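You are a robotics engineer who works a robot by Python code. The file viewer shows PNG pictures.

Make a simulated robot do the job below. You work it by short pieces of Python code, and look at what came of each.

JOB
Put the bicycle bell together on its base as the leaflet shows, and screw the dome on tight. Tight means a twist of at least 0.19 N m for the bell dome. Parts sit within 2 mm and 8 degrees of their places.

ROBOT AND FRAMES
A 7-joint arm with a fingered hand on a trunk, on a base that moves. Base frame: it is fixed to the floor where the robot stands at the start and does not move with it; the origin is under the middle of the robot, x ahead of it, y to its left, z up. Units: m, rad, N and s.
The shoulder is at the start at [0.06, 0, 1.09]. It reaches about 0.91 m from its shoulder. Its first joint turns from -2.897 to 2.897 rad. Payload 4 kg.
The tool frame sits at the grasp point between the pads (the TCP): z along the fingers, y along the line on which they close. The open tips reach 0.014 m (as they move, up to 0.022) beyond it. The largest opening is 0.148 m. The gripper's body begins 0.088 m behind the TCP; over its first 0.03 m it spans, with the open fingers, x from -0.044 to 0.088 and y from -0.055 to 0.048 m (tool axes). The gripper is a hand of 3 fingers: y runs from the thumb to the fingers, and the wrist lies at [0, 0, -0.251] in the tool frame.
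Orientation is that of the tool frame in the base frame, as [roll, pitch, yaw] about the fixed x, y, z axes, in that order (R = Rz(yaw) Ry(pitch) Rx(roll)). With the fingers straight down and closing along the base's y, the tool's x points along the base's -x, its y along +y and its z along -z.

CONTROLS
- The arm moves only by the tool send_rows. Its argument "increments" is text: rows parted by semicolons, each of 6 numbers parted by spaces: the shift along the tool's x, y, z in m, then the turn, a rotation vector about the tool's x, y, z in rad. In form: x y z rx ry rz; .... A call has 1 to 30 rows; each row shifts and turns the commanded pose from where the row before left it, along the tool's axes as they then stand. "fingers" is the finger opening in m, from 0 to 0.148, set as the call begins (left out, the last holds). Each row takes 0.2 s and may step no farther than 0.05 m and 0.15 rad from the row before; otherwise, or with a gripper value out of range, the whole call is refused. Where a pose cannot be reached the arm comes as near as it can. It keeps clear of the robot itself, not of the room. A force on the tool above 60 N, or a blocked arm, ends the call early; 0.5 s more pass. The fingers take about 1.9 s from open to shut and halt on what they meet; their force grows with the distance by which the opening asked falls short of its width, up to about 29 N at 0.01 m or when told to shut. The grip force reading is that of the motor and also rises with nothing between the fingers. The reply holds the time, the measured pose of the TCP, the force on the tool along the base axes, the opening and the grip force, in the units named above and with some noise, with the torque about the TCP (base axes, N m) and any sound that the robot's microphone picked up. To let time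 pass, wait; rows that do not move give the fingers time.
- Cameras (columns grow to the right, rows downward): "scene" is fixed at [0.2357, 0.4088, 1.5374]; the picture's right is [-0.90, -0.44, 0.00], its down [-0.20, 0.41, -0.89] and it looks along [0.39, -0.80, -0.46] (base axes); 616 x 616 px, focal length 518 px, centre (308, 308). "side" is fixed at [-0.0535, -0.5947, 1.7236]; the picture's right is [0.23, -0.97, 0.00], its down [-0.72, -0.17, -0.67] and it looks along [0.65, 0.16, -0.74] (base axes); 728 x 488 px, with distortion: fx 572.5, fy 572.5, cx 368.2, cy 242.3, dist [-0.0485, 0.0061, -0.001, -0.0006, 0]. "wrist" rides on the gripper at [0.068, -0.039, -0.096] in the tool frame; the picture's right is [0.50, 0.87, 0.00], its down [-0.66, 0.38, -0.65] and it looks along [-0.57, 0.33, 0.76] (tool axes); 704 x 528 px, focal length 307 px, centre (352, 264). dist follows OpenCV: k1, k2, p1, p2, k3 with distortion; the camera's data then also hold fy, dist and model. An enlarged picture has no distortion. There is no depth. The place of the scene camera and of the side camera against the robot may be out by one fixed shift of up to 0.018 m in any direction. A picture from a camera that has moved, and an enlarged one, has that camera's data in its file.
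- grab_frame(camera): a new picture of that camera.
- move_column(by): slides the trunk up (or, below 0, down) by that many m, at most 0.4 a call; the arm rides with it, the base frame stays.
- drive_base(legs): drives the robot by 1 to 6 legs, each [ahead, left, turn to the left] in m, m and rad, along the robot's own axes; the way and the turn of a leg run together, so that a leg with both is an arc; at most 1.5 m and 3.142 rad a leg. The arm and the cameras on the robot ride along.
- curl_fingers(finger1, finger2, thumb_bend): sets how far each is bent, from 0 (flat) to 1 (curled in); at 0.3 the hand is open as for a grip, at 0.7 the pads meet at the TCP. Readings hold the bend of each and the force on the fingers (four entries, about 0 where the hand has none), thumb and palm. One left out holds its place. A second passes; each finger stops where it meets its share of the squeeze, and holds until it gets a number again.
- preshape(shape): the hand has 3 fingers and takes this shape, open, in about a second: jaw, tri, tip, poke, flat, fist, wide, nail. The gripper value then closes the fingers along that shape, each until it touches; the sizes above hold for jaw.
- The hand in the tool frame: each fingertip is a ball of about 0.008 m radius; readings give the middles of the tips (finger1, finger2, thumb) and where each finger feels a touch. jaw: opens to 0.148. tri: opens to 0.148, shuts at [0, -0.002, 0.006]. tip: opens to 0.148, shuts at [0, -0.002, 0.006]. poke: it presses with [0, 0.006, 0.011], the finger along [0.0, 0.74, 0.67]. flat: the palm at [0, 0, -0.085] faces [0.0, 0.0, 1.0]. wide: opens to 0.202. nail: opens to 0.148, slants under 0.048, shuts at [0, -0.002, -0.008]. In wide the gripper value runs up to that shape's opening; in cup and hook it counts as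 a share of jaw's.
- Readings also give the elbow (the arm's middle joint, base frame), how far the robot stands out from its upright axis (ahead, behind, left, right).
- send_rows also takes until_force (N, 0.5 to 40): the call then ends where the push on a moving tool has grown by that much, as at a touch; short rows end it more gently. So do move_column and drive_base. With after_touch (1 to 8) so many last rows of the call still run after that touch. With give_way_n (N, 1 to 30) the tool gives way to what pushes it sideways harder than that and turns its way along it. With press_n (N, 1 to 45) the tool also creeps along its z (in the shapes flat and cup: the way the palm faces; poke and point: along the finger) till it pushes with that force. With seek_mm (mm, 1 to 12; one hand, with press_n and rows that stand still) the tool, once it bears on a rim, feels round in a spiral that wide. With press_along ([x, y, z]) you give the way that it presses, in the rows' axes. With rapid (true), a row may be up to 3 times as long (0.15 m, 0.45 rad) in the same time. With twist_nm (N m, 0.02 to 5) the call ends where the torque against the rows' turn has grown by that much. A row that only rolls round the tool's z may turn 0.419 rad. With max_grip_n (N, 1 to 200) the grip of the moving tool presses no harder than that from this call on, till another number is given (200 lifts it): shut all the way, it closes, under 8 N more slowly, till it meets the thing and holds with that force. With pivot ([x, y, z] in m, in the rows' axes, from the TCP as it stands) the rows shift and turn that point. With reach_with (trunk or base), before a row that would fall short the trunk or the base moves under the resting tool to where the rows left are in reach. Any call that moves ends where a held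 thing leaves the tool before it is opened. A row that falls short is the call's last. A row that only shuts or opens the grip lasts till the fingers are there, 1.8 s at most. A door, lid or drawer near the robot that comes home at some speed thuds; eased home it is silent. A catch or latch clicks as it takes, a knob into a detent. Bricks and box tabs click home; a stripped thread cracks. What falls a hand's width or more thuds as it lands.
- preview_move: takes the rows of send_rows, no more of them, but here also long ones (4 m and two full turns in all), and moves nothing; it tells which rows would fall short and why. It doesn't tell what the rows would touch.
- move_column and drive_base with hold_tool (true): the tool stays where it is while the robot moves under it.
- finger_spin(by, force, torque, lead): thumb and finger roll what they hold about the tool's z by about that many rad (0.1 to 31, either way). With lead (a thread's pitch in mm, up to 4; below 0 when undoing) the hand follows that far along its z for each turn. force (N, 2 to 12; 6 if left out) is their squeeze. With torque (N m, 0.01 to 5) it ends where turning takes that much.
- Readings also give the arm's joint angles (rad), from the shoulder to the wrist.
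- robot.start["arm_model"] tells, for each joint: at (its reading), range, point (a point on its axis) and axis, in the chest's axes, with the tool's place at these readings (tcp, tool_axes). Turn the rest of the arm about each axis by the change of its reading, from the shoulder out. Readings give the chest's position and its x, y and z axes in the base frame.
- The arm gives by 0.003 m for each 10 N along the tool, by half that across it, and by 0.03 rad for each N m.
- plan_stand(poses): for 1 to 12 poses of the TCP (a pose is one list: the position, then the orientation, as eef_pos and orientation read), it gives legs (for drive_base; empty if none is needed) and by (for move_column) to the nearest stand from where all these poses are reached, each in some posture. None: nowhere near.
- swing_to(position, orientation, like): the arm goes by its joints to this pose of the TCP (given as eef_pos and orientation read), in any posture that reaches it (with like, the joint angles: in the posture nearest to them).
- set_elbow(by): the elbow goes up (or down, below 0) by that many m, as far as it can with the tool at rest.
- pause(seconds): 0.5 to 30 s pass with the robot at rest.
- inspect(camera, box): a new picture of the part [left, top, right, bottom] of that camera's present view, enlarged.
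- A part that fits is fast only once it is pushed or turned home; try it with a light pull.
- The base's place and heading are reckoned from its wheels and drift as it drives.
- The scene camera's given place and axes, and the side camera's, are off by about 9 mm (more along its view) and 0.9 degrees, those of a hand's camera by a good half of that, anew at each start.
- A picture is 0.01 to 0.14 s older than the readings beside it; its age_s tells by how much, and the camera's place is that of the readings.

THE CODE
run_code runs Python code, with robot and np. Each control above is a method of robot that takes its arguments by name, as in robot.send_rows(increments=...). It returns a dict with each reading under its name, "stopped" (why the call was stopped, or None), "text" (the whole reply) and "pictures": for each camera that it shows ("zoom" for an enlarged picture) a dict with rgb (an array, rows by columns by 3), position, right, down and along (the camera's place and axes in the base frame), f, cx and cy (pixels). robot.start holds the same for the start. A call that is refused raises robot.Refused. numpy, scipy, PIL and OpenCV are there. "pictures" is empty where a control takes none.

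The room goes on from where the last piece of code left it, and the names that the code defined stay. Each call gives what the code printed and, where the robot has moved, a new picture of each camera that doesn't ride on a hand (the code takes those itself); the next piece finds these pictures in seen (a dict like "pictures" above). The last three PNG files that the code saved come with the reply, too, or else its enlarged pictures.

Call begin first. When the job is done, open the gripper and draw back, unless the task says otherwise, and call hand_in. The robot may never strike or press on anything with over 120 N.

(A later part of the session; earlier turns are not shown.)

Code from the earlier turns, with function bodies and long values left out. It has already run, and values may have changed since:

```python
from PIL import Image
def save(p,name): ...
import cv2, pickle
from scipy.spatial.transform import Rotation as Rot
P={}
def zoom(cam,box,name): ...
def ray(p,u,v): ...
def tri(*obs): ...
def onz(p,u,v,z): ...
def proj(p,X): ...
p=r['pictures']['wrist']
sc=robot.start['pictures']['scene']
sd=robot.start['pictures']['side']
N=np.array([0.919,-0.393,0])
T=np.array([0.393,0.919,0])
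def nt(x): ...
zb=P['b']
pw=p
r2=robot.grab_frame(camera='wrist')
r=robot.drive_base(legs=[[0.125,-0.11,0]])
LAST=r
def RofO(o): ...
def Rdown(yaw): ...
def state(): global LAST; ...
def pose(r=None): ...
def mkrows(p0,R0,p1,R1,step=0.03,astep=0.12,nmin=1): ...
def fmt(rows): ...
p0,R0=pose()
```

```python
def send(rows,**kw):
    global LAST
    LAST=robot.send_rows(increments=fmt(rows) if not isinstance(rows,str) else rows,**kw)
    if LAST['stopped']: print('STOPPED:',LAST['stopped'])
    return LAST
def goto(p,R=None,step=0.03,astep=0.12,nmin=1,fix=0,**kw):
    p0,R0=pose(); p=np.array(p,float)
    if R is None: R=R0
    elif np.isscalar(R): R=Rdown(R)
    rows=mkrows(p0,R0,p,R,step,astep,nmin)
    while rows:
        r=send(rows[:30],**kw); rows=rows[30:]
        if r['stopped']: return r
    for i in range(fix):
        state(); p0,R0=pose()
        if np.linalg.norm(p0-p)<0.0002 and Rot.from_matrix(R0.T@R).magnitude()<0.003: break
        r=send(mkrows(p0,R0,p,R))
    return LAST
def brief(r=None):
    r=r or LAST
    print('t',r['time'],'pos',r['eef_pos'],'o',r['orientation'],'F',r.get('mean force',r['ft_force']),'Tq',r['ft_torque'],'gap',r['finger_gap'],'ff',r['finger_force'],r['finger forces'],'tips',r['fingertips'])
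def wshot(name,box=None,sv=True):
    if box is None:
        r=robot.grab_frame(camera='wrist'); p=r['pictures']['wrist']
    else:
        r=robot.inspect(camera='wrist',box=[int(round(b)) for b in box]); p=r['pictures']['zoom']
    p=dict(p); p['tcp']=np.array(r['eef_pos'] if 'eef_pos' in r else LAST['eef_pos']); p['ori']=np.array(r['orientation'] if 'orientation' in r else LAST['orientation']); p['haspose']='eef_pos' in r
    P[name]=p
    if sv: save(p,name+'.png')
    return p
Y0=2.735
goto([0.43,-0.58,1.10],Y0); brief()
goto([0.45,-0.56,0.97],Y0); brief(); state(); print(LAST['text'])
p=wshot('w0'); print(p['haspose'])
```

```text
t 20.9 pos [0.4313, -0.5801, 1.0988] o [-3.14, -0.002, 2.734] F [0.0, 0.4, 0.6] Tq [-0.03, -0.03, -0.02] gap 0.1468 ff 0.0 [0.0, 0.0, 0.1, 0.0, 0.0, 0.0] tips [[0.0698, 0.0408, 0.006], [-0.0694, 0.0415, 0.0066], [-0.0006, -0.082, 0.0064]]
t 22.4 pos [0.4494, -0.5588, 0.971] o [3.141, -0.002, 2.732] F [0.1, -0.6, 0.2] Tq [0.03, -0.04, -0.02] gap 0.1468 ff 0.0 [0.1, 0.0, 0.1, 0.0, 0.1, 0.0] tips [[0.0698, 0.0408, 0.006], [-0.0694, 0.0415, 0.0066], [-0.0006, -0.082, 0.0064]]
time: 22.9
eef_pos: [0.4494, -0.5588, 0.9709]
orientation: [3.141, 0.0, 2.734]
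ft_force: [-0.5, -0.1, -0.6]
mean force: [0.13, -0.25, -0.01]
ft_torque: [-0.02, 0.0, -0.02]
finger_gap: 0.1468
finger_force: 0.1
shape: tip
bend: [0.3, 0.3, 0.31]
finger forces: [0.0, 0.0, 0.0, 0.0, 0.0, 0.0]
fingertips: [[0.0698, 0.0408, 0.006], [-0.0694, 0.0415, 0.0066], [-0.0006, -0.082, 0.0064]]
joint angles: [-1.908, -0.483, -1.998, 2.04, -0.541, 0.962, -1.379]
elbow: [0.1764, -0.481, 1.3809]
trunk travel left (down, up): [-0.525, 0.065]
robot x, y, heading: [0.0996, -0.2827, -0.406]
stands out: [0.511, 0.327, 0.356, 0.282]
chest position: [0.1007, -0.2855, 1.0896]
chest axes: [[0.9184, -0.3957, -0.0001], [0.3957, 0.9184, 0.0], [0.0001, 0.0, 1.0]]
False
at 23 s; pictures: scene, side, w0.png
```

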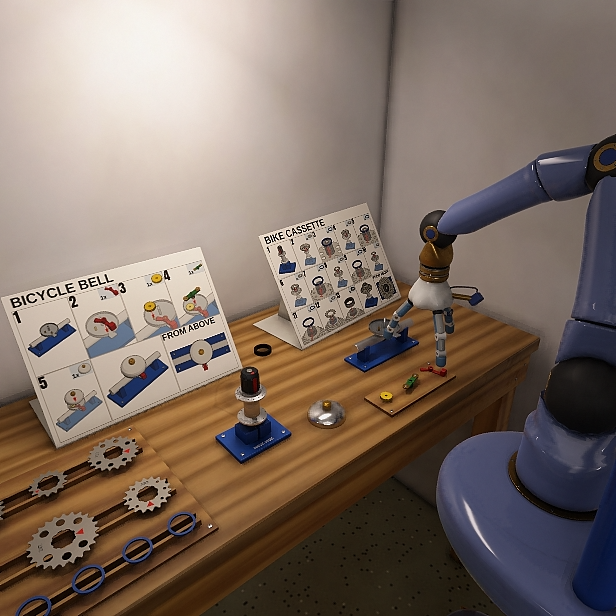

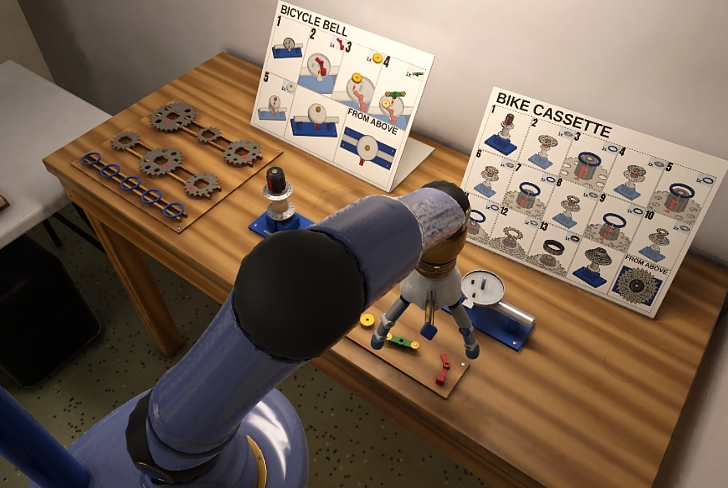

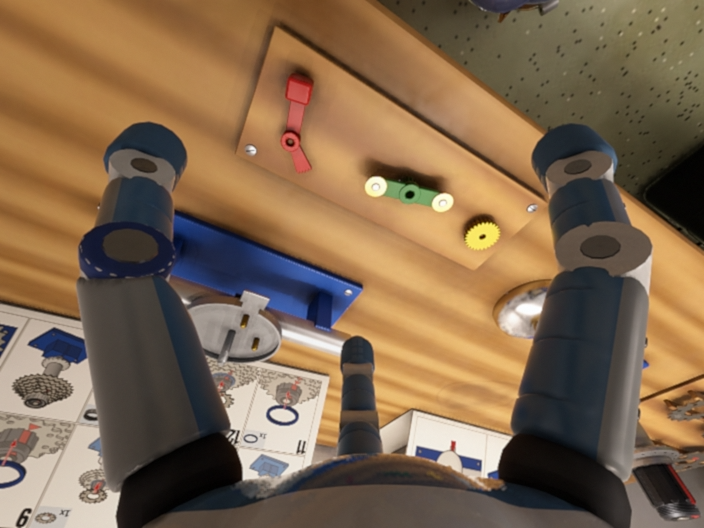

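```python
CMD=[np.array(LAST['eef_pos']),Rdown(2.734)]
def send(rows,**kw):
    global LAST
    if isinstance(rows,str): rows=[[float(x) for x in s.split()] for s in rows.split(';')]
    LAST=robot.send_rows(increments=fmt(rows),**kw)
    if LAST['stopped'] or any(k in kw for k in ('press_n','give_way_n','seek_mm')):
        if LAST['stopped']: print('STOPPED:',LAST['stopped'])
        CMD[0],CMD[1]=pose()
    else:
        for r in rows:
            CMD[0]=CMD[0]+CMD[1]@np.array(r[:3]); CMD[1]=CMD[1]@Rot.from_rotvec(r[3:]).as_matrix()
    return LAST
def goto(p,R=None,step=0.03,astep=0.12,nmin=1,fix=0,**kw):
    p=np.array(p,float)
    if R is None: R=CMD[1].copy()
    elif np.isscalar(R): R=Rdown(R)
    rows=mkrows(CMD[0],CMD[1],p,R,step,astep,nmin)
    while rows:
        r=send(rows[:30],**kw); rows=rows[30:]
        if r['stopped']: return r
    for i in range(fix):
        state(); p0,R0=pose()
        if np.linalg.norm(p0-p)<0.00025 and Rot.from_matrix(R0.T@R).magnitude()<0.004: break
        CMD[0],CMD[1]=p0,R0
        r=send(mkrows(p0,R0,p,R))
    return LAST
def wzoom(name,X,half=59,sv=False,base=None):
    uv=proj(base,X)
    if not(20<uv[0]<684 and 20<uv[1]<508): return None
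    u=np.clip(uv[0],half,704-half); v=np.clip(uv[1],half*.75,528-half*.75)
    return wshot(name,[u-half,v-half*.75,u+half,v+half*.75],sv)
w0=P['w0']
FE={'gear':onz(w0,482,236,0.882),'w1':onz(w0,442.5,202.5,0.889),'w2':onz(w0,375.5,187,0.889),'lev':onz(w0,290,142,0.882),'scr1':onz(w0,531.5,208.5,0.874),'scr2':onz(w0,250.5,150,0.874)}
print(FE)
views=[]
def view(p,yaw,feats):
    goto(p,yaw); state(); state()
    n='v%d'%len(views); b=wshot(n,sv=False); views.append(n)
    for k in feats: wzoom(n+'_'+k,FE[k],base=b)
    brief(); return n
view([0.45,-0.56,0.97],Y0,FE)
view([0.45,-0.53,0.965],Y0+1.2,FE)
view([0.45,-0.54,0.97],Y0-1.0,FE)
view([0.45,-0.54,0.97],Y0-2.0,FE)
view([0.45,-0.54,0.97],Y0-3.0,FE)
def sheet(names,fn,cols=3,w=470):
    ims=[]
    for n in names:
        im=np.asarray(P[n]['rgb']).astype(np.uint8) if n in P else np.zeros((528,704,3),np.uint8)
        im=cv2.resize(im,(w,w*3//4),interpolation=cv2.INTER_AREA); cv2.putText(im,n,(4,16),0,0.5,(255,255,255),1); ims.append(im)
    while len(ims)%cols: ims.append(np.zeros_like(ims[0]))
    Image.fromarray(np.vstack([np.hstack(ims[i:i+cols]) for i in range(0,len(ims),cols)])).save(fn)
sheet(views,'a.png')
sheet([v+'_'+k for v in views for k in FE],'b.png',6,260)
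```

```text
{'gear': array([ 0.4915, -0.4578,  0.882 ]), 'w1': array([ 0.464 , -0.4983,  0.889 ]), 'w2': array([ 0.4582, -0.5438,  0.889 ]), 'lev': array([ 0.4388, -0.5982,  0.882 ]), 'scr1': array([ 0.4692, -0.4271,  0.874 ]), 'scr2': array([ 0.4496, -0.6243,  0.874 ])}
t 24.3 pos [0.4499, -0.56, 0.9703] o [3.141, 0.0, 2.734] F [0.07, 0.1, -0.13] Tq [0.03, 0.0, -0.02] gap 0.1468 ff 0.0 [0.0, 0.1, 0.1, 0.0, 0.1, 0.1] tips [[0.0698, 0.0408, 0.006], [-0.0694, 0.0415, 0.0066], [-0.0006, -0.082, 0.0064]]
t 27.8 pos [0.4499, -0.5306, 0.9653] o [3.141, -0.001, -2.346] F [-0.09, -0.15, 0.02] Tq [0.0, -0.03, -0.01] gap 0.1468 ff 0.1 [0.0, 0.0, 0.1, 0.0, 0.0, 0.1] tips [[0.0698, 0.0408, 0.006], [-0.0694, 0.0415, 0.0066], [-0.0006, -0.082, 0.0064]]
t 33.0 pos [0.4512, -0.542, 0.9691] o [3.139, -0.003, 1.74] F [0.01, -0.1, 0.02] Tq [-0.02, 0.01, 0.01] gap 0.1468 ff 0.1 [0.0, 0.0, 0.1, 0.0, 0.0, 0.0] tips [[0.0698, 0.0408, 0.006], [-0.0694, 0.0415, 0.0066], [-0.0006, -0.082, 0.0064]]
t 36.2 pos [0.4497, -0.5416, 0.9708] o [-3.138, -0.003, 0.74] F [-0.35, 0.33, 0.39] Tq [0.0, -0.05, 0.0] gap 0.1468 ff 0.0 [0.0, 0.0, 0.0, 0.1, 0.0, 0.0] tips [[0.0698, 0.0408, 0.006], [-0.0694, 0.0415, 0.0066], [-0.0006, -0.082, 0.0064]]
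t 39.3 pos [0.4498, -0.5412, 0.9708] o [-3.138, 0.0, -0.26] F [-0.05, 0.26, 0.1] Tq [0.02, 0.0, 0.02] gap 0.1468 ff 0.0 [0.0, 0.0, 0.0, 0.0, 0.0, 0.0] tips [[0.0698, 0.0408, 0.006], [-0.0694, 0.0415, 0.0066], [-0.0006, -0.082, 0.0064]]
at 39 s; pictures: scene, side, a.png, b.png
```

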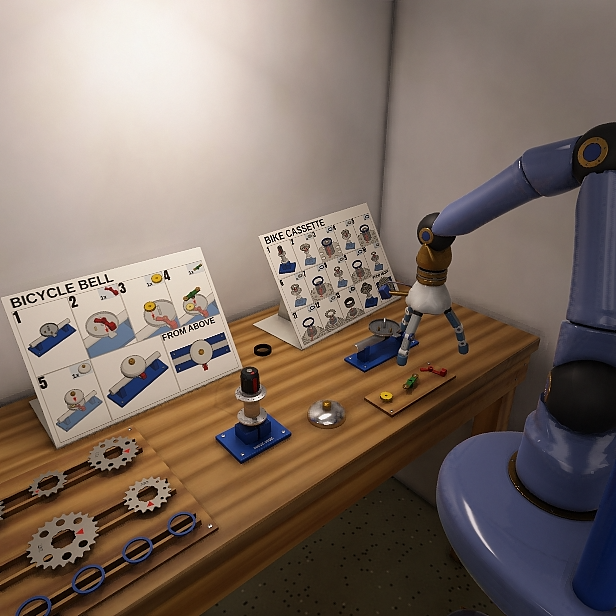

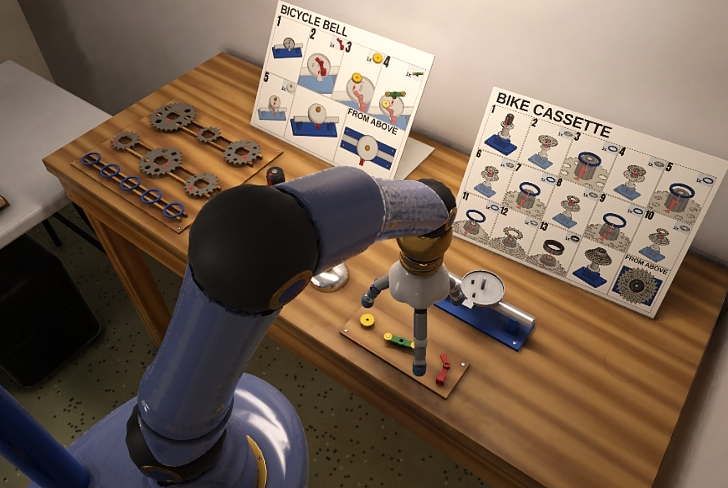

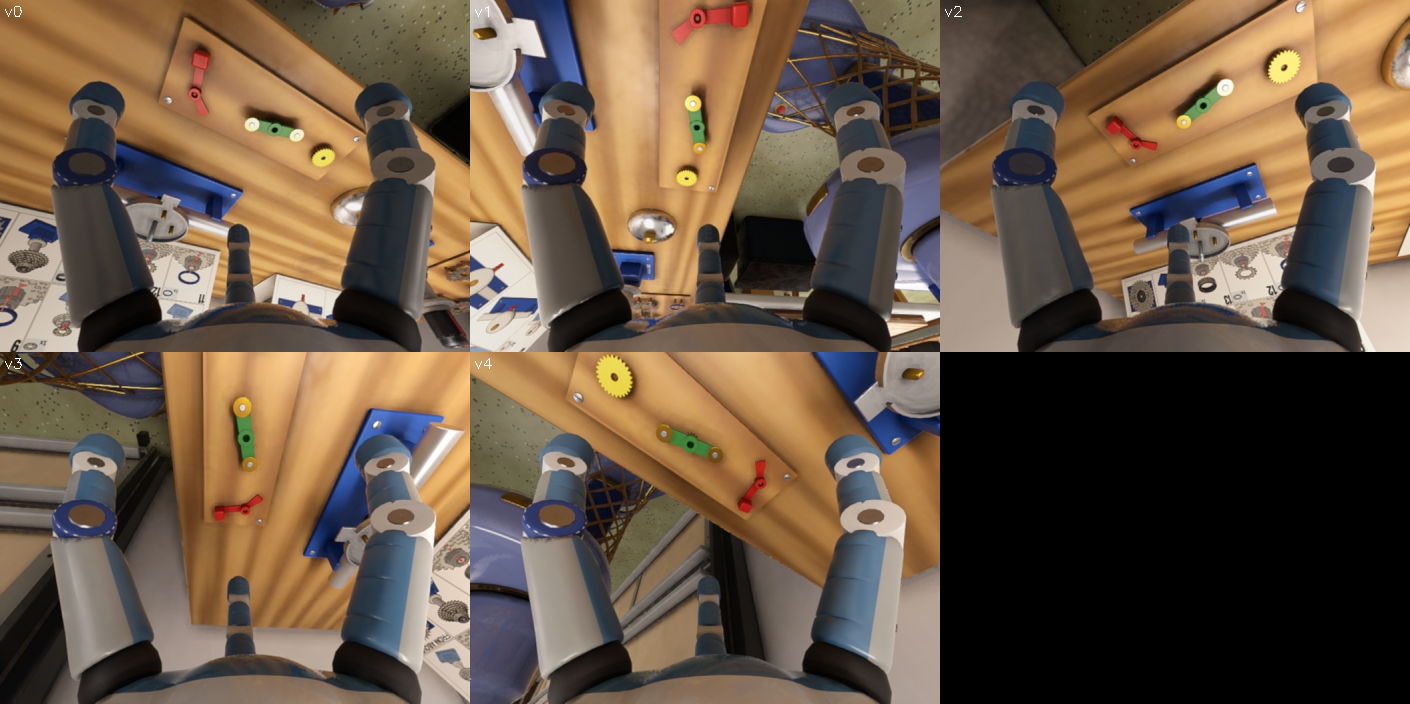

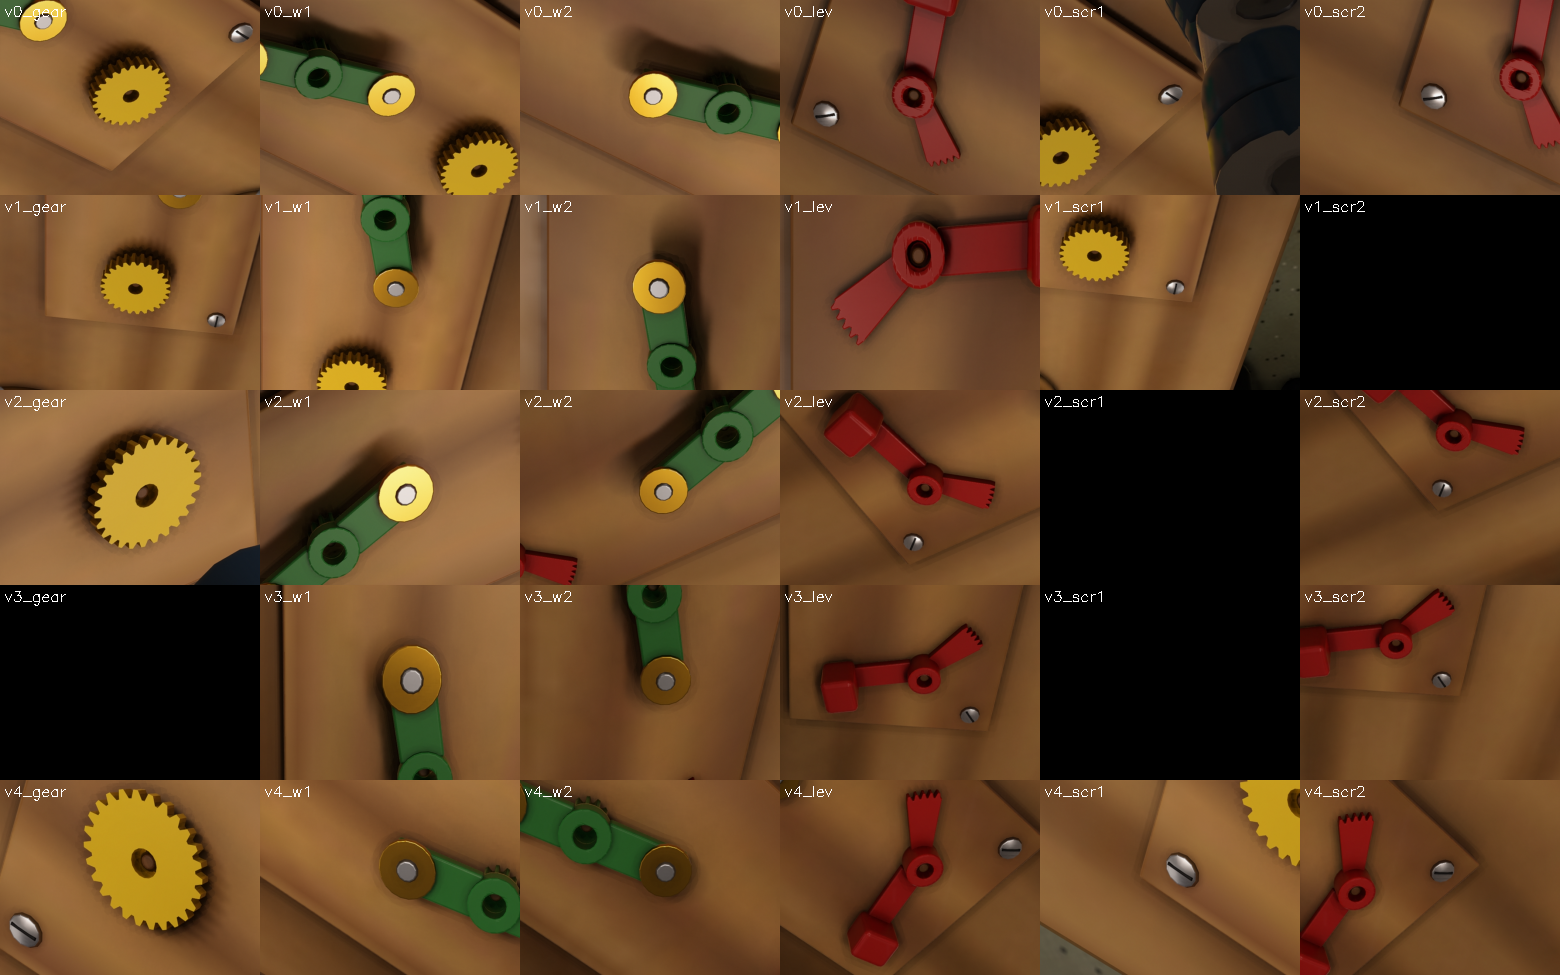

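```python
from scipy.optimize import least_squares
def blobc(mask,uv,amin=80,hull=True):
    cs,_=cv2.findContours(mask.astype(np.uint8),cv2.RETR_EXTERNAL,cv2.CHAIN_APPROX_NONE)
    best=None
    for c in cs:
        h=cv2.convexHull(c) if hull else c; m=cv2.moments(h)
        if m['m00']<amin: continue
        cc=np.array([m['m10']/m['m00'],m['m01']/m['m00']]); d=np.linalg.norm(cc-uv)
        if best is None or d<best[0]: best=(d,cc,h)
    return best
OBS=[]
dbg=[]
for v in views:
    for k in ['gear','w1','w2','scr1','scr2']:
        n=v+'_'+k
        if n not in P: continue
        p=P[n]; im=np.asarray(p['rgb']).astype(np.uint8); hsv=cv2.cvtColor(cv2.GaussianBlur(im,(3,3),0),cv2.COLOR_RGB2HSV); uv=proj(p,FE[k])
        if k=='gear':
            f=cv2.GaussianBlur(im,(3,3),0).astype(int); m=~((f[...,1]-f[...,2]>75)&(f[...,1]>110))
            nl,lab=cv2.connectedComponents(m.astype(np.uint8)); 
            m=(lab!=lab[5,5])&m
            b=blobc(m,uv,300)
        elif k[0]=='w':
            m=(hsv[...,1]<70)&(hsv[...,2]>80); m=cv2.morphologyEx(m.astype(np.uint8),cv2.MORPH_OPEN,np.ones((5,5),np.uint8)); b=blobc(m,uv,300)
        else:
            m=(hsv[...,1]<90); m=cv2.morphologyEx(m.astype(np.uint8),cv2.MORPH_CLOSE,np.ones((15,15),np.uint8)); b=blobc(m,uv,300)
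        if b is None: print('none',n); continue
        OBS.append((n,k,b[1]))
        d=im.copy(); cv2.drawContours(d,[b[2]],-1,(255,0,255),1); c=b[1].astype(int); d=cv2.getRectSubPix(d,(160,160),tuple(b[1])); dbg.append(d)
while len(dbg)%8: dbg.append(np.zeros_like(dbg[0]))
Image.fromarray(np.vstack([np.hstack(dbg[i:i+8]) for i in range(0,len(dbg),8)])).save('a.png')
def camR(p): return np.array([p['right'],p['down'],p['along']]).T
def cor(p,c):
    q=dict(p); R=camR(p); U,_,Vt=np.linalg.svd(R); R=U@Vt; R2=R@Rot.from_rotvec(c[3:6]).as_matrix()
    q['position']=np.array(p['position'])+R@c[:3]; q['right'],q['down'],q['along']=R2.T
    if len(c)>6: q['f']=p['f']*(1+c[6])
    return q
keys=['gear','w1','w2','scr1','scr2']
def res(x):
    out=[]
    for n,k,uv in OBS:
        i=keys.index(k); w=0.5 if k[0]=='s' else 1
        out+=list(w*(proj(cor(P[n],x[:6]),x[6+3*i:9+3*i])-uv-0.5))
    return np.array(out+list(x[:3]/0.005)+list(x[3:6]/0.01))
s=least_squares(res,np.r_[np.zeros(6),np.concatenate([FE[k] for k in keys])],x_scale=0.001)
print(s.x[:6]); print(s.x[6:].reshape(-1,3)); 
rr=s.fun[:-6].reshape(-1,2)
for o,e in zip(OBS,rr): print(o[0],e.round(1))
WC=s.x[:6]
print({k:v for k,v in P['v0_gear'].items() if k!='rgb'})
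```

```text
[-0.0022 -0.0061 -0.0075 -0.0227 -0.0116  0.0171]
[[ 0.4981 -0.454   0.8734]
 [ 0.4678 -0.4964  0.8797]
 [ 0.4601 -0.5453  0.8797]
 [ 0.4744 -0.4203  0.8643]
 [ 0.4491 -0.6308  0.8649]]
v0_gear [-1.2  1.9]
v0_w1 [0.8 1.6]
v0_w2 [-0.2  1.1]
v0_scr1 [0.6 0.5]
v0_scr2 [-0.2  1.7]
v1_gear [-2.2  0.3]
v1_w1 [-1.8  2.2]
v1_w2 [-2.4  3.1]
v1_scr1 [-0.6 -1.3]
v2_gear [-0.  -2.5]
v2_w1 [-1.1 -6.7]
v2_w2 [-3.1 -6. ]
v2_scr2 [-0.9 -2.4]
v3_w1 [2.7 3.3]
v3_w2 [1.3 1. ]
v3_scr2 [-0.1 -1. ]
v4_gear [0.6 0.9]
v4_w1 [ 1.7 -0.4]
v4_w2 [3.1 0.6]
v4_scr1 [-0.3  0.3]
v4_scr2 [1.4 1. ]
{'position': array([ 0.3711, -0.5688,  1.0653]), 'right': array([-0.1166,  0.9932, -0.0021]), 'down': array([0.7519, 0.0897, 0.6532]), 'along': array([ 0.6488,  0.0745, -0.7572]), 'f': 1830.4, 'cx': -435.5, 'cy': 419.1, 'age_s': 0.042, 'tcp': array([ 0.4499, -0.56  ,  0.9703]), 'ori': array([3.141, 0.   , 2.734]), 'haspose': False}
at 39 s; pictures: a.png
```

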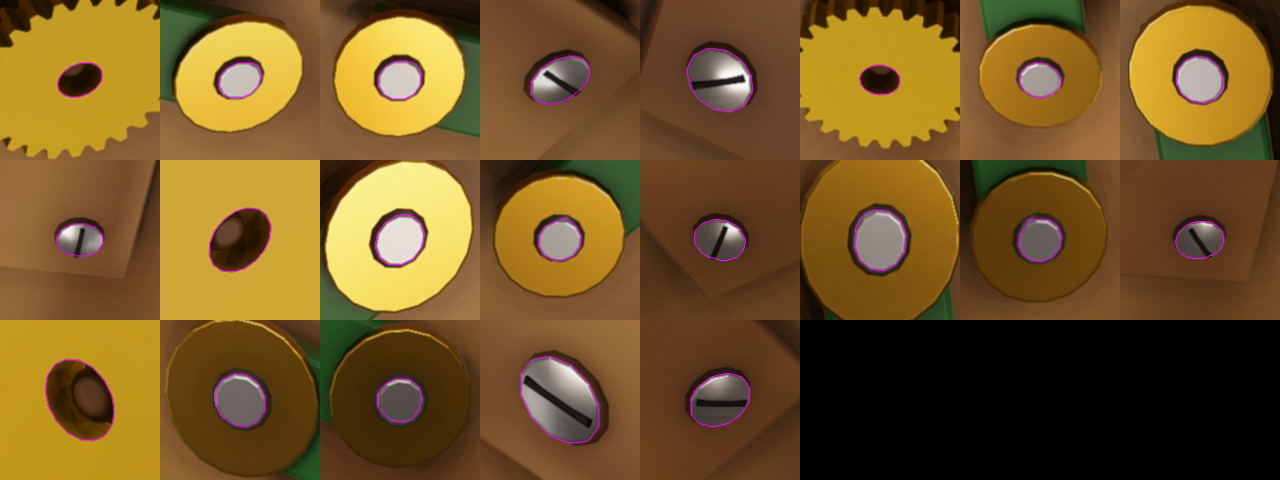

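```python
for i,k in enumerate(keys): FE[k]=s.x[6+3*i:9+3*i]
FE['lev']=onz(cor(w0,WC),290,142,0.873)
def view(p,yaw,feats):
    goto(p,yaw); state(); state()
    n='v%d'%len(views); b=wshot(n,sv=False); views.append(n)
    for k in feats: wzoom(n+'_'+k,FE[k],base=cor(b,WC))
    print(n,LAST['eef_pos'],LAST['orientation'],LAST['chest position']); return n
def tilt(yaw,rx,ry): return Rdown(yaw)@Rot.from_rotvec([rx,ry,0]).as_matrix()
view([0.45,-0.54,1.05],Y0-2.0,FE)
view([0.42,-0.52,1.05],Y0-0.5,FE)
view([0.47,-0.55,1.06],Y0,FE)
view([0.38,-0.53,0.96],Y0,FE)
view([0.44,-0.50,0.93],Y0,FE)
view([0.42,-0.58,0.93],Y0,FE)
view([0.44,-0.54,0.98],tilt(Y0,0.3,0),FE)
view([0.44,-0.54,0.98],tilt(Y0,-0.3,0),FE)
view([0.44,-0.54,0.98],tilt(Y0,0,0.3),FE)
view([0.44,-0.54,0.98],tilt(Y0,0,-0.3),FE)
view([0.44,-0.54,0.98],Y0,FE)
sheet(views[5:],'a.png',4,380)
```

```text
v5 [0.4503, -0.5407, 1.0512] [3.139, -0.007, 0.734] [0.1007, -0.2855, 1.0898]
v6 [0.4203, -0.5221, 1.0495] [3.137, -0.005, 2.237] [0.1007, -0.2855, 1.0898]
v7 [0.4706, -0.5508, 1.0616] [3.141, -0.001, 2.732] [0.1007, -0.2856, 1.0898]
v8 [0.3796, -0.531, 0.9615] [3.14, 0.001, 2.74] [0.1005, -0.285, 1.0883]
v9 [0.4409, -0.5012, 0.9312] [3.14, 0.001, 2.741] [0.1006, -0.285, 1.0883]
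v10 [0.4202, -0.5823, 0.9301] [-3.139, 0.002, 2.74] [0.1006, -0.285, 1.0888]
v11 [0.4403, -0.54, 0.9809] [-2.843, 0.002, 2.742] [0.1006, -0.2849, 1.0888]
v12 [0.4403, -0.5413, 0.9804] [2.838, 0.006, 2.739] [0.1006, -0.285, 1.0888]
v13 [0.4399, -0.5422, 0.9801] [3.136, -0.296, 2.737] [0.1008, -0.2856, 1.0887]
v14 [0.4402, -0.541, 0.9809] [3.141, 0.304, 2.74] [0.1005, -0.2854, 1.0898]
v15 [0.4391, -0.5398, 0.9799] [3.139, 0.005, 2.735] [0.1006, -0.2854, 1.0898]
at 67 s; pictures: scene, side, a.png
```

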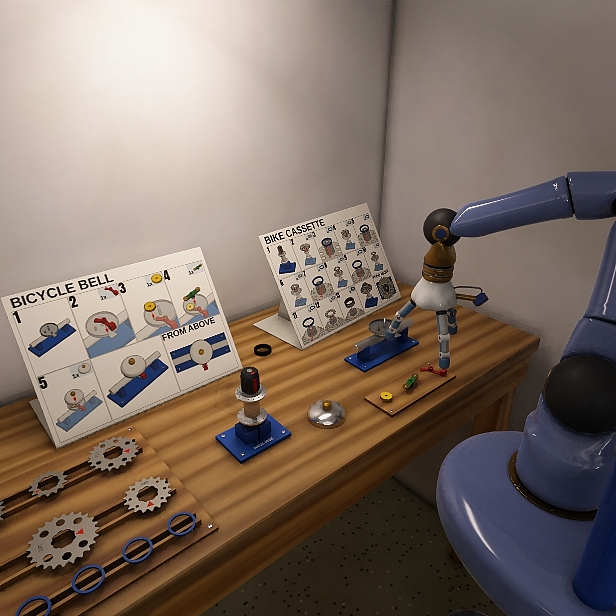

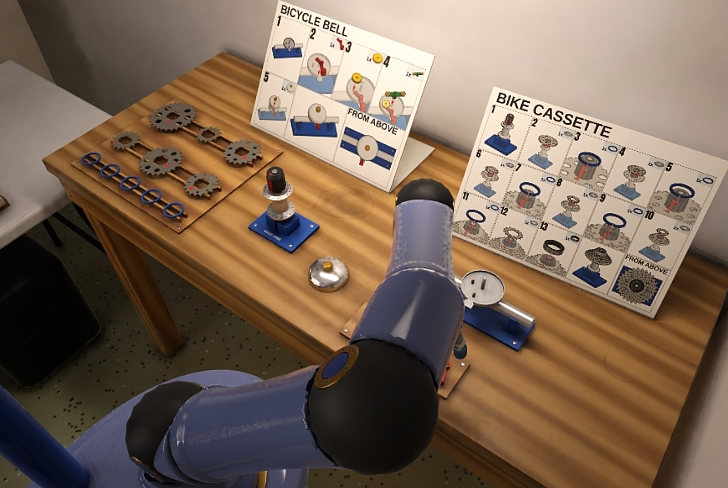

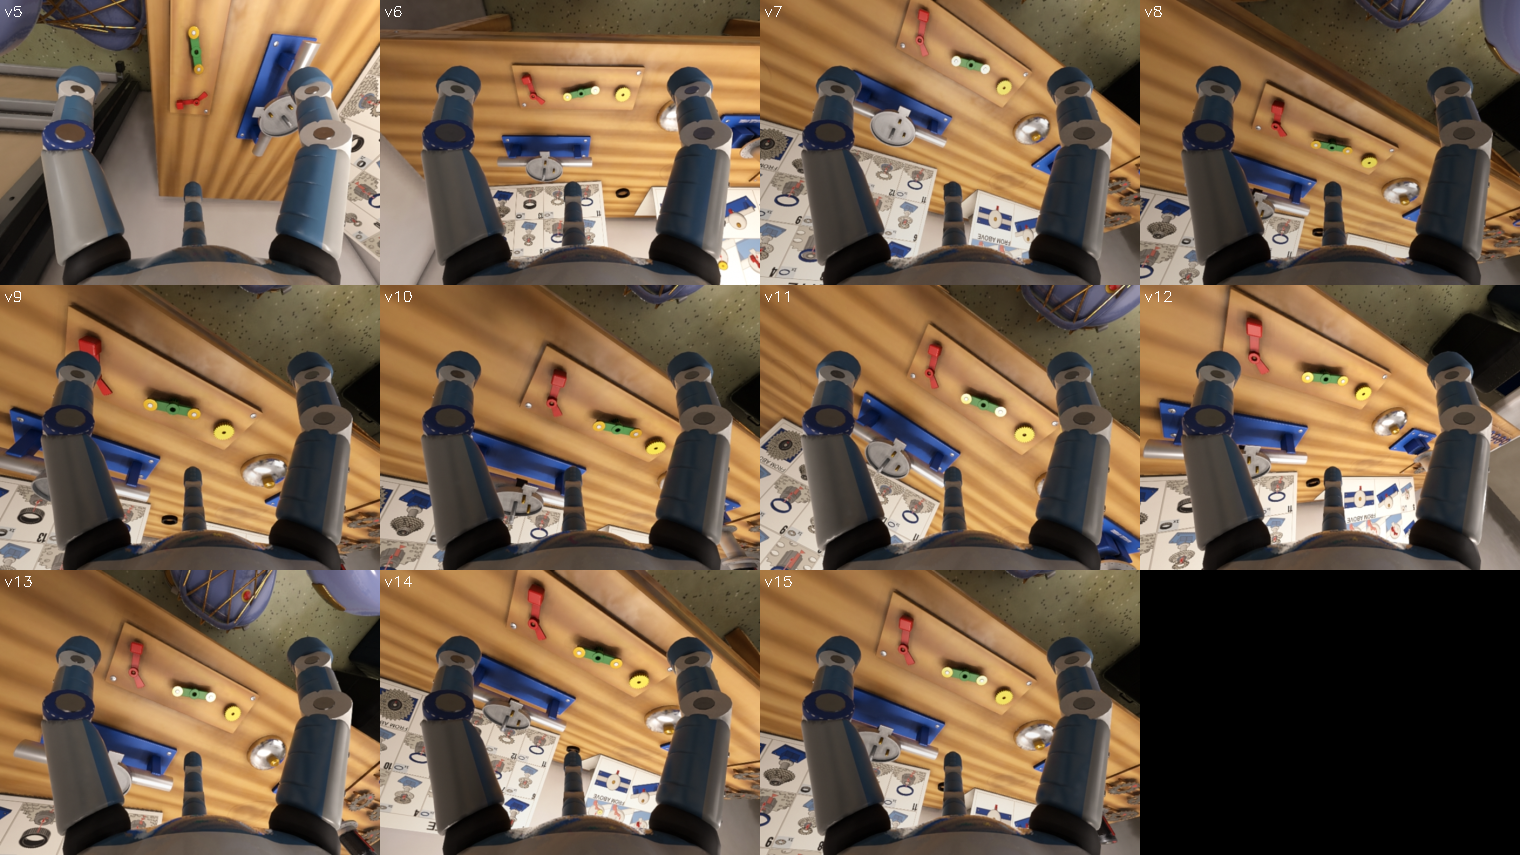

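```python
def detect(n,k):
    p=P[n]; im=np.asarray(p['rgb']).astype(np.uint8); hsv=cv2.cvtColor(cv2.GaussianBlur(im,(3,3),0),cv2.COLOR_RGB2HSV); uv=proj(cor(p,WC),FE[k])
    if k=='gear':
        f=cv2.GaussianBlur(im,(3,3),0).astype(int); m=~((f[...,1]-f[...,2]>75)&(f[...,1]>110))
        nl,lab=cv2.connectedComponents(m.astype(np.uint8)); m=(lab!=lab[5,5])&m; b=blobc(m,uv,150)
    elif k[0]=='w':
        m=(hsv[...,1]<70)&(hsv[...,2]>80); m=cv2.morphologyEx(m.astype(np.uint8),cv2.MORPH_OPEN,np.ones((5,5),np.uint8)); b=blobc(m,uv,150)
    else:
        m=(hsv[...,1]<90); m=cv2.morphologyEx(m.astype(np.uint8),cv2.MORPH_CLOSE,np.ones((15,15),np.uint8)); b=blobc(m,uv,150)
    return b,im
OBS=[];dbg=[]
for v in views:
    for k in keys:
        n=v+'_'+k
        if n not in P: continue
        b,im=detect(n,k)
        if b is None or b[0]>70: print('none',n); continue
        OBS.append((n,k,b[1])); d=im.copy(); cv2.drawContours(d,[b[2]],-1,(255,0,255),1); dbg.append(cv2.getRectSubPix(d,(100,100),tuple(b[1])))
while len(dbg)%12: dbg.append(np.zeros_like(dbg[0]))
Image.fromarray(np.vstack([np.hstack(dbg[i:i+12]) for i in range(0,len(dbg),12)])).save('a.png')
def fit(nf):
    def res(x):
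        out=[]
        for n,k,uv in OBS:
            i=keys.index(k); w=0.5 if k[0]=='s' else 1
            out+=list(w*(proj(cor(P[n],x[:nf]),x[nf+3*i:nf+3+3*i])-uv-0.5))
        return np.array(out+list(x[:3]/0.005)+list(x[3:6]/0.01))
    s=least_squares(res,np.r_[np.zeros(nf),np.concatenate([FE[k] for k in keys])],x_scale=0.001,loss='soft_l1',f_scale=3)
    print(s.x[:nf]); print(s.x[nf:].reshape(-1,3)); rr=s.fun[:-6].reshape(-1,2); print('rms',rr.std())
    return s,rr
s7,rr=fit(7)
s,rr=fit(6)
for v in views: print(v,[tuple(e.round(1).tolist()) for o,e in zip(OBS,rr) if o[0].split('_')[0]==v])
```

```text
none v10_scr1
none v12_scr2
none v14_scr1
[-0.0025 -0.0023 -0.009  -0.017  -0.0073  0.0082 -0.0037]
[[ 0.497  -0.4537  0.8782]
 [ 0.4673 -0.4964  0.8849]
 [ 0.4602 -0.545   0.8848]
 [ 0.4731 -0.4204  0.8693]
 [ 0.4502 -0.6307  0.8688]]
rms 4.707463902289956
[-0.0026 -0.0021 -0.0097 -0.0161 -0.0065  0.0081]
[[ 0.497  -0.4536  0.8781]
 [ 0.4673 -0.4964  0.8849]
 [ 0.4602 -0.545   0.8849]
 [ 0.4731 -0.4204  0.8693]
 [ 0.4503 -0.6306  0.8688]]
rms 4.701257049656282
v0 [(1.7, 7.9), (2.1, 8.5), (0.8, 8.2), (1.9, 4.2), (0.5, 3.1)]
v1 [(-1.8, 5.4), (-2.2, 6.9), (-3.5, 7.2), (-0.5, 2.0)]
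v2 [(1.9, -2.7), (-0.2, -3.8), (-1.7, -2.4), (-0.2, -1.8)]
v3 [(2.3, 4.7), (1.8, 3.1), (0.7, -0.5)]
v4 [(-1.4, 1.7), (-0.1, 1.4), (1.4, 2.5), (-0.5, 0.8), (1.7, 0.2)]
v5 [(11.3, -0.2), (10.5, -1.0), (4.8, -1.5)]
v6 [(9.1, -0.1), (9.7, -1.1), (8.0, -1.0), (5.7, -0.8), (3.0, -1.0)]
v7 [(-1.4, 0.6), (-0.2, 0.8), (-0.4, 0.4), (-0.4, 0.5), (-0.3, -0.5)]
v8 [(-2.4, 4.7), (0.4, 6.7), (3.2, 7.5), (-1.7, 3.3), (4.4, 4.2)]
v9 [(0.6, -6.9), (2.1, -8.3), (2.2, -8.4), (1.0, -3.6), (-30.4, -1.2)]
v10 [(2.6, -3.8), (3.5, -3.9), (4.2, -3.4), (3.1, -2.0)]
v11 [(-4.0, -1.8), (-1.1, -2.0), (-0.6, -3.3), (-1.4, -0.0), (0.5, -3.5)]
v12 [(-5.1, -3.3), (-5.7, -3.3), (-6.8, -1.8), (-2.5, -2.0)]
v13 [(-7.0, 1.3), (-7.5, 0.4), (-9.6, 0.3), (-2.6, 0.5), (-5.6, -0.5)]
v14 [(-3.3, 5.4), (-0.7, 6.7), (-0.2, 7.9), (0.6, 3.6)]
v15 [(-2.2, -4.3), (-0.9, -4.6), (-1.4, -4.8), (-0.6, -2.0), (-0.4, -3.0)]
at 67 s; pictures: a.png
```

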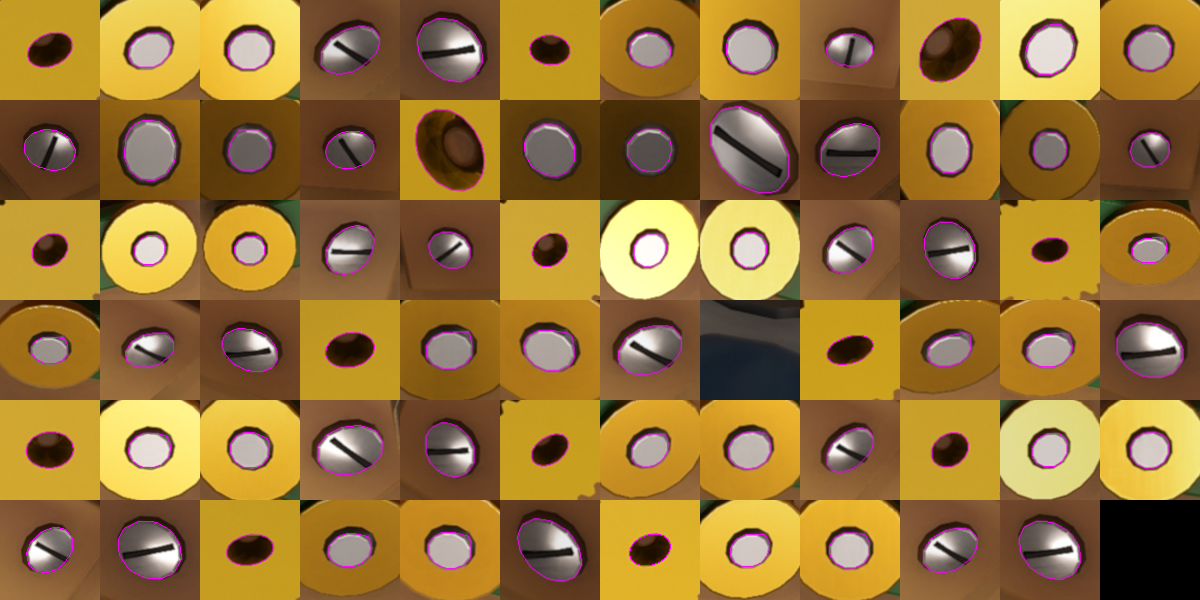

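```python
WC=s.x[:6]
for i,k in enumerate(keys): FE[k]=s.x[6+3*i:9+3*i]
for uv in [(303,349),(401,298)]: print(nt(onz(sc,*uv,0.865)))
print(nt(tri((sc,258,235),(sd,494,87))[0]), nt(np.array([0.565,-0.64,0.96])))
FE['base']=np.array([0.566,-0.640,0.94])
def bview(p,yaw):
    goto(p,yaw); state(); state()
    n='v%d'%len(views); b=wshot(n,sv=False); views.append(n)
    wzoom(n+'_base',FE['base'],half=100,base=cor(b,WC))
    print(n,LAST['eef_pos'],LAST['orientation'],LAST['chest position']); return n
goto([0.47,-0.58,1.02],Y0)
bview([0.555,-0.635,1.01],Y0)
sheet(views[-1:],'a.png',1,704); save(P[views[-1]+'_base'],'b.png')
print(LAST['text'])
```

```text
[ 0.8916 -0.2301  0.865 ]
[ 0.9225 -0.6346  0.865 ]
[ 1.0439 -0.2117  1.1332] [ 0.7708 -0.3661  0.96  ]
v16 [0.5547, -0.6354, 1.0096] [3.138, 0.002, 2.738] [0.1006, -0.2854, 1.0898]
time: 69.8
eef_pos: [0.5547, -0.6354, 1.0096]
orientation: [3.138, 0.002, 2.738]
ft_force: [0.9, 0.3, -0.2]
mean force: [0.01, 0.11, -0.08]
ft_torque: [-0.01, -0.01, 0.01]
finger_gap: 0.1468
finger_force: 0.0
shape: tip
bend: [0.3, 0.3, 0.31]
finger forces: [0.0, 0.0, 0.0, 0.0, 0.1, 0.0]
fingertips: [[0.0698, 0.0408, 0.006], [-0.0714, 0.0408, 0.0061], [-0.0006, -0.082, 0.0064]]
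joint angles: [-2.135, -0.953, -1.812, 1.445, -0.92, 1.447, -1.255]
elbow: [0.2342, -0.5792, 1.2763]
trunk travel left (down, up): [-0.525, 0.065]
robot x, y, heading: [0.0996, -0.2827, -0.406]
stands out: [0.638, 0.327, 0.356, 0.296]
chest position: [0.1006, -0.2854, 1.0898]
chest axes: [[0.9184, -0.3957, -0.0001], [0.3957, 0.9184, 0.0], [0.0001, 0.0, 1.0]]
at 70 s; pictures: scene, side, a.png, b.png
```

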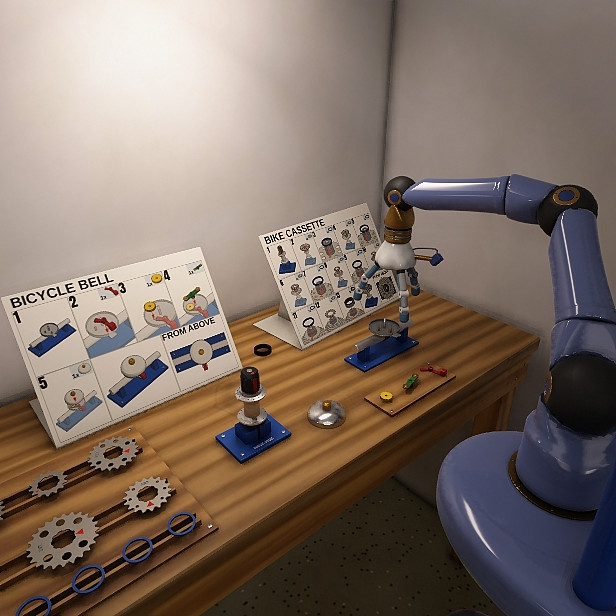

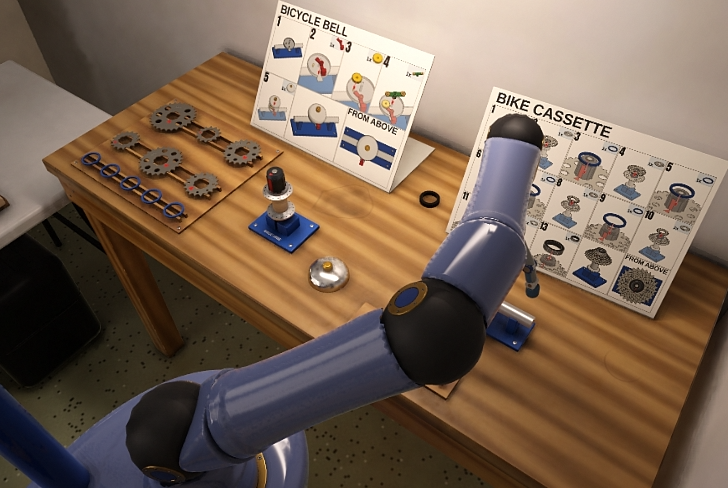

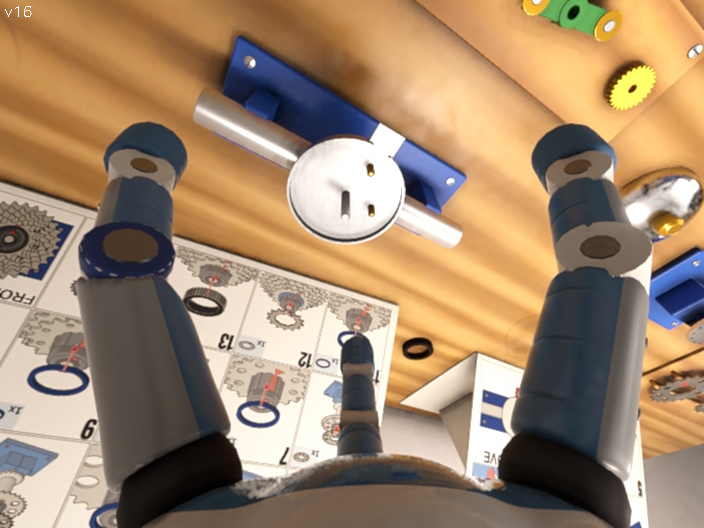

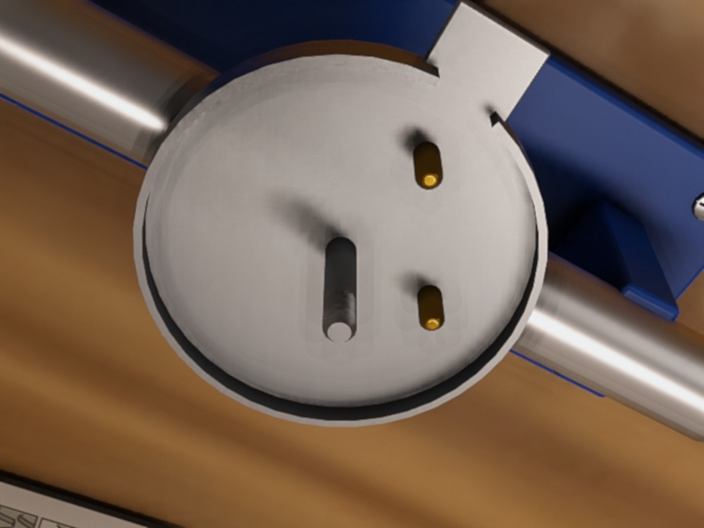

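```python
def bview(p,yaw):
    goto(p,yaw); state(); state()
    n='v%d'%len(views); b=wshot(n,sv=False); views.append(n)
    wzoom(n+'_base',FE['base'],half=110,base=cor(b,WC))
    print(n,LAST['eef_pos'],LAST['orientation'],LAST['chest position']); return n
bview([0.555,-0.635,0.975],Y0)
bview([0.555,-0.635,0.98],Y0+1.2)
bview([0.555,-0.635,0.98],Y0-1.2)
bview([0.555,-0.635,0.98],Y0-2.4)
sheet([v+'_base' for v in views[-4:]],'a.png',2,704)
```

```text
v17 [0.5559, -0.6361, 0.9765] [3.138, 0.002, 2.738] [0.1006, -0.2854, 1.0898]
v18 [0.556, -0.6337, 0.981] [-3.138, 0.002, -2.345] [0.1006, -0.2854, 1.0898]
v19 [0.5556, -0.6347, 0.9813] [3.139, 0.0, 1.538] [0.1006, -0.2854, 1.0898]
v20 [0.5556, -0.6353, 0.9809] [-3.141, 0.001, 0.336] [0.1006, -0.2854, 1.0895]
at 85 s; pictures: scene, side, a.png
```

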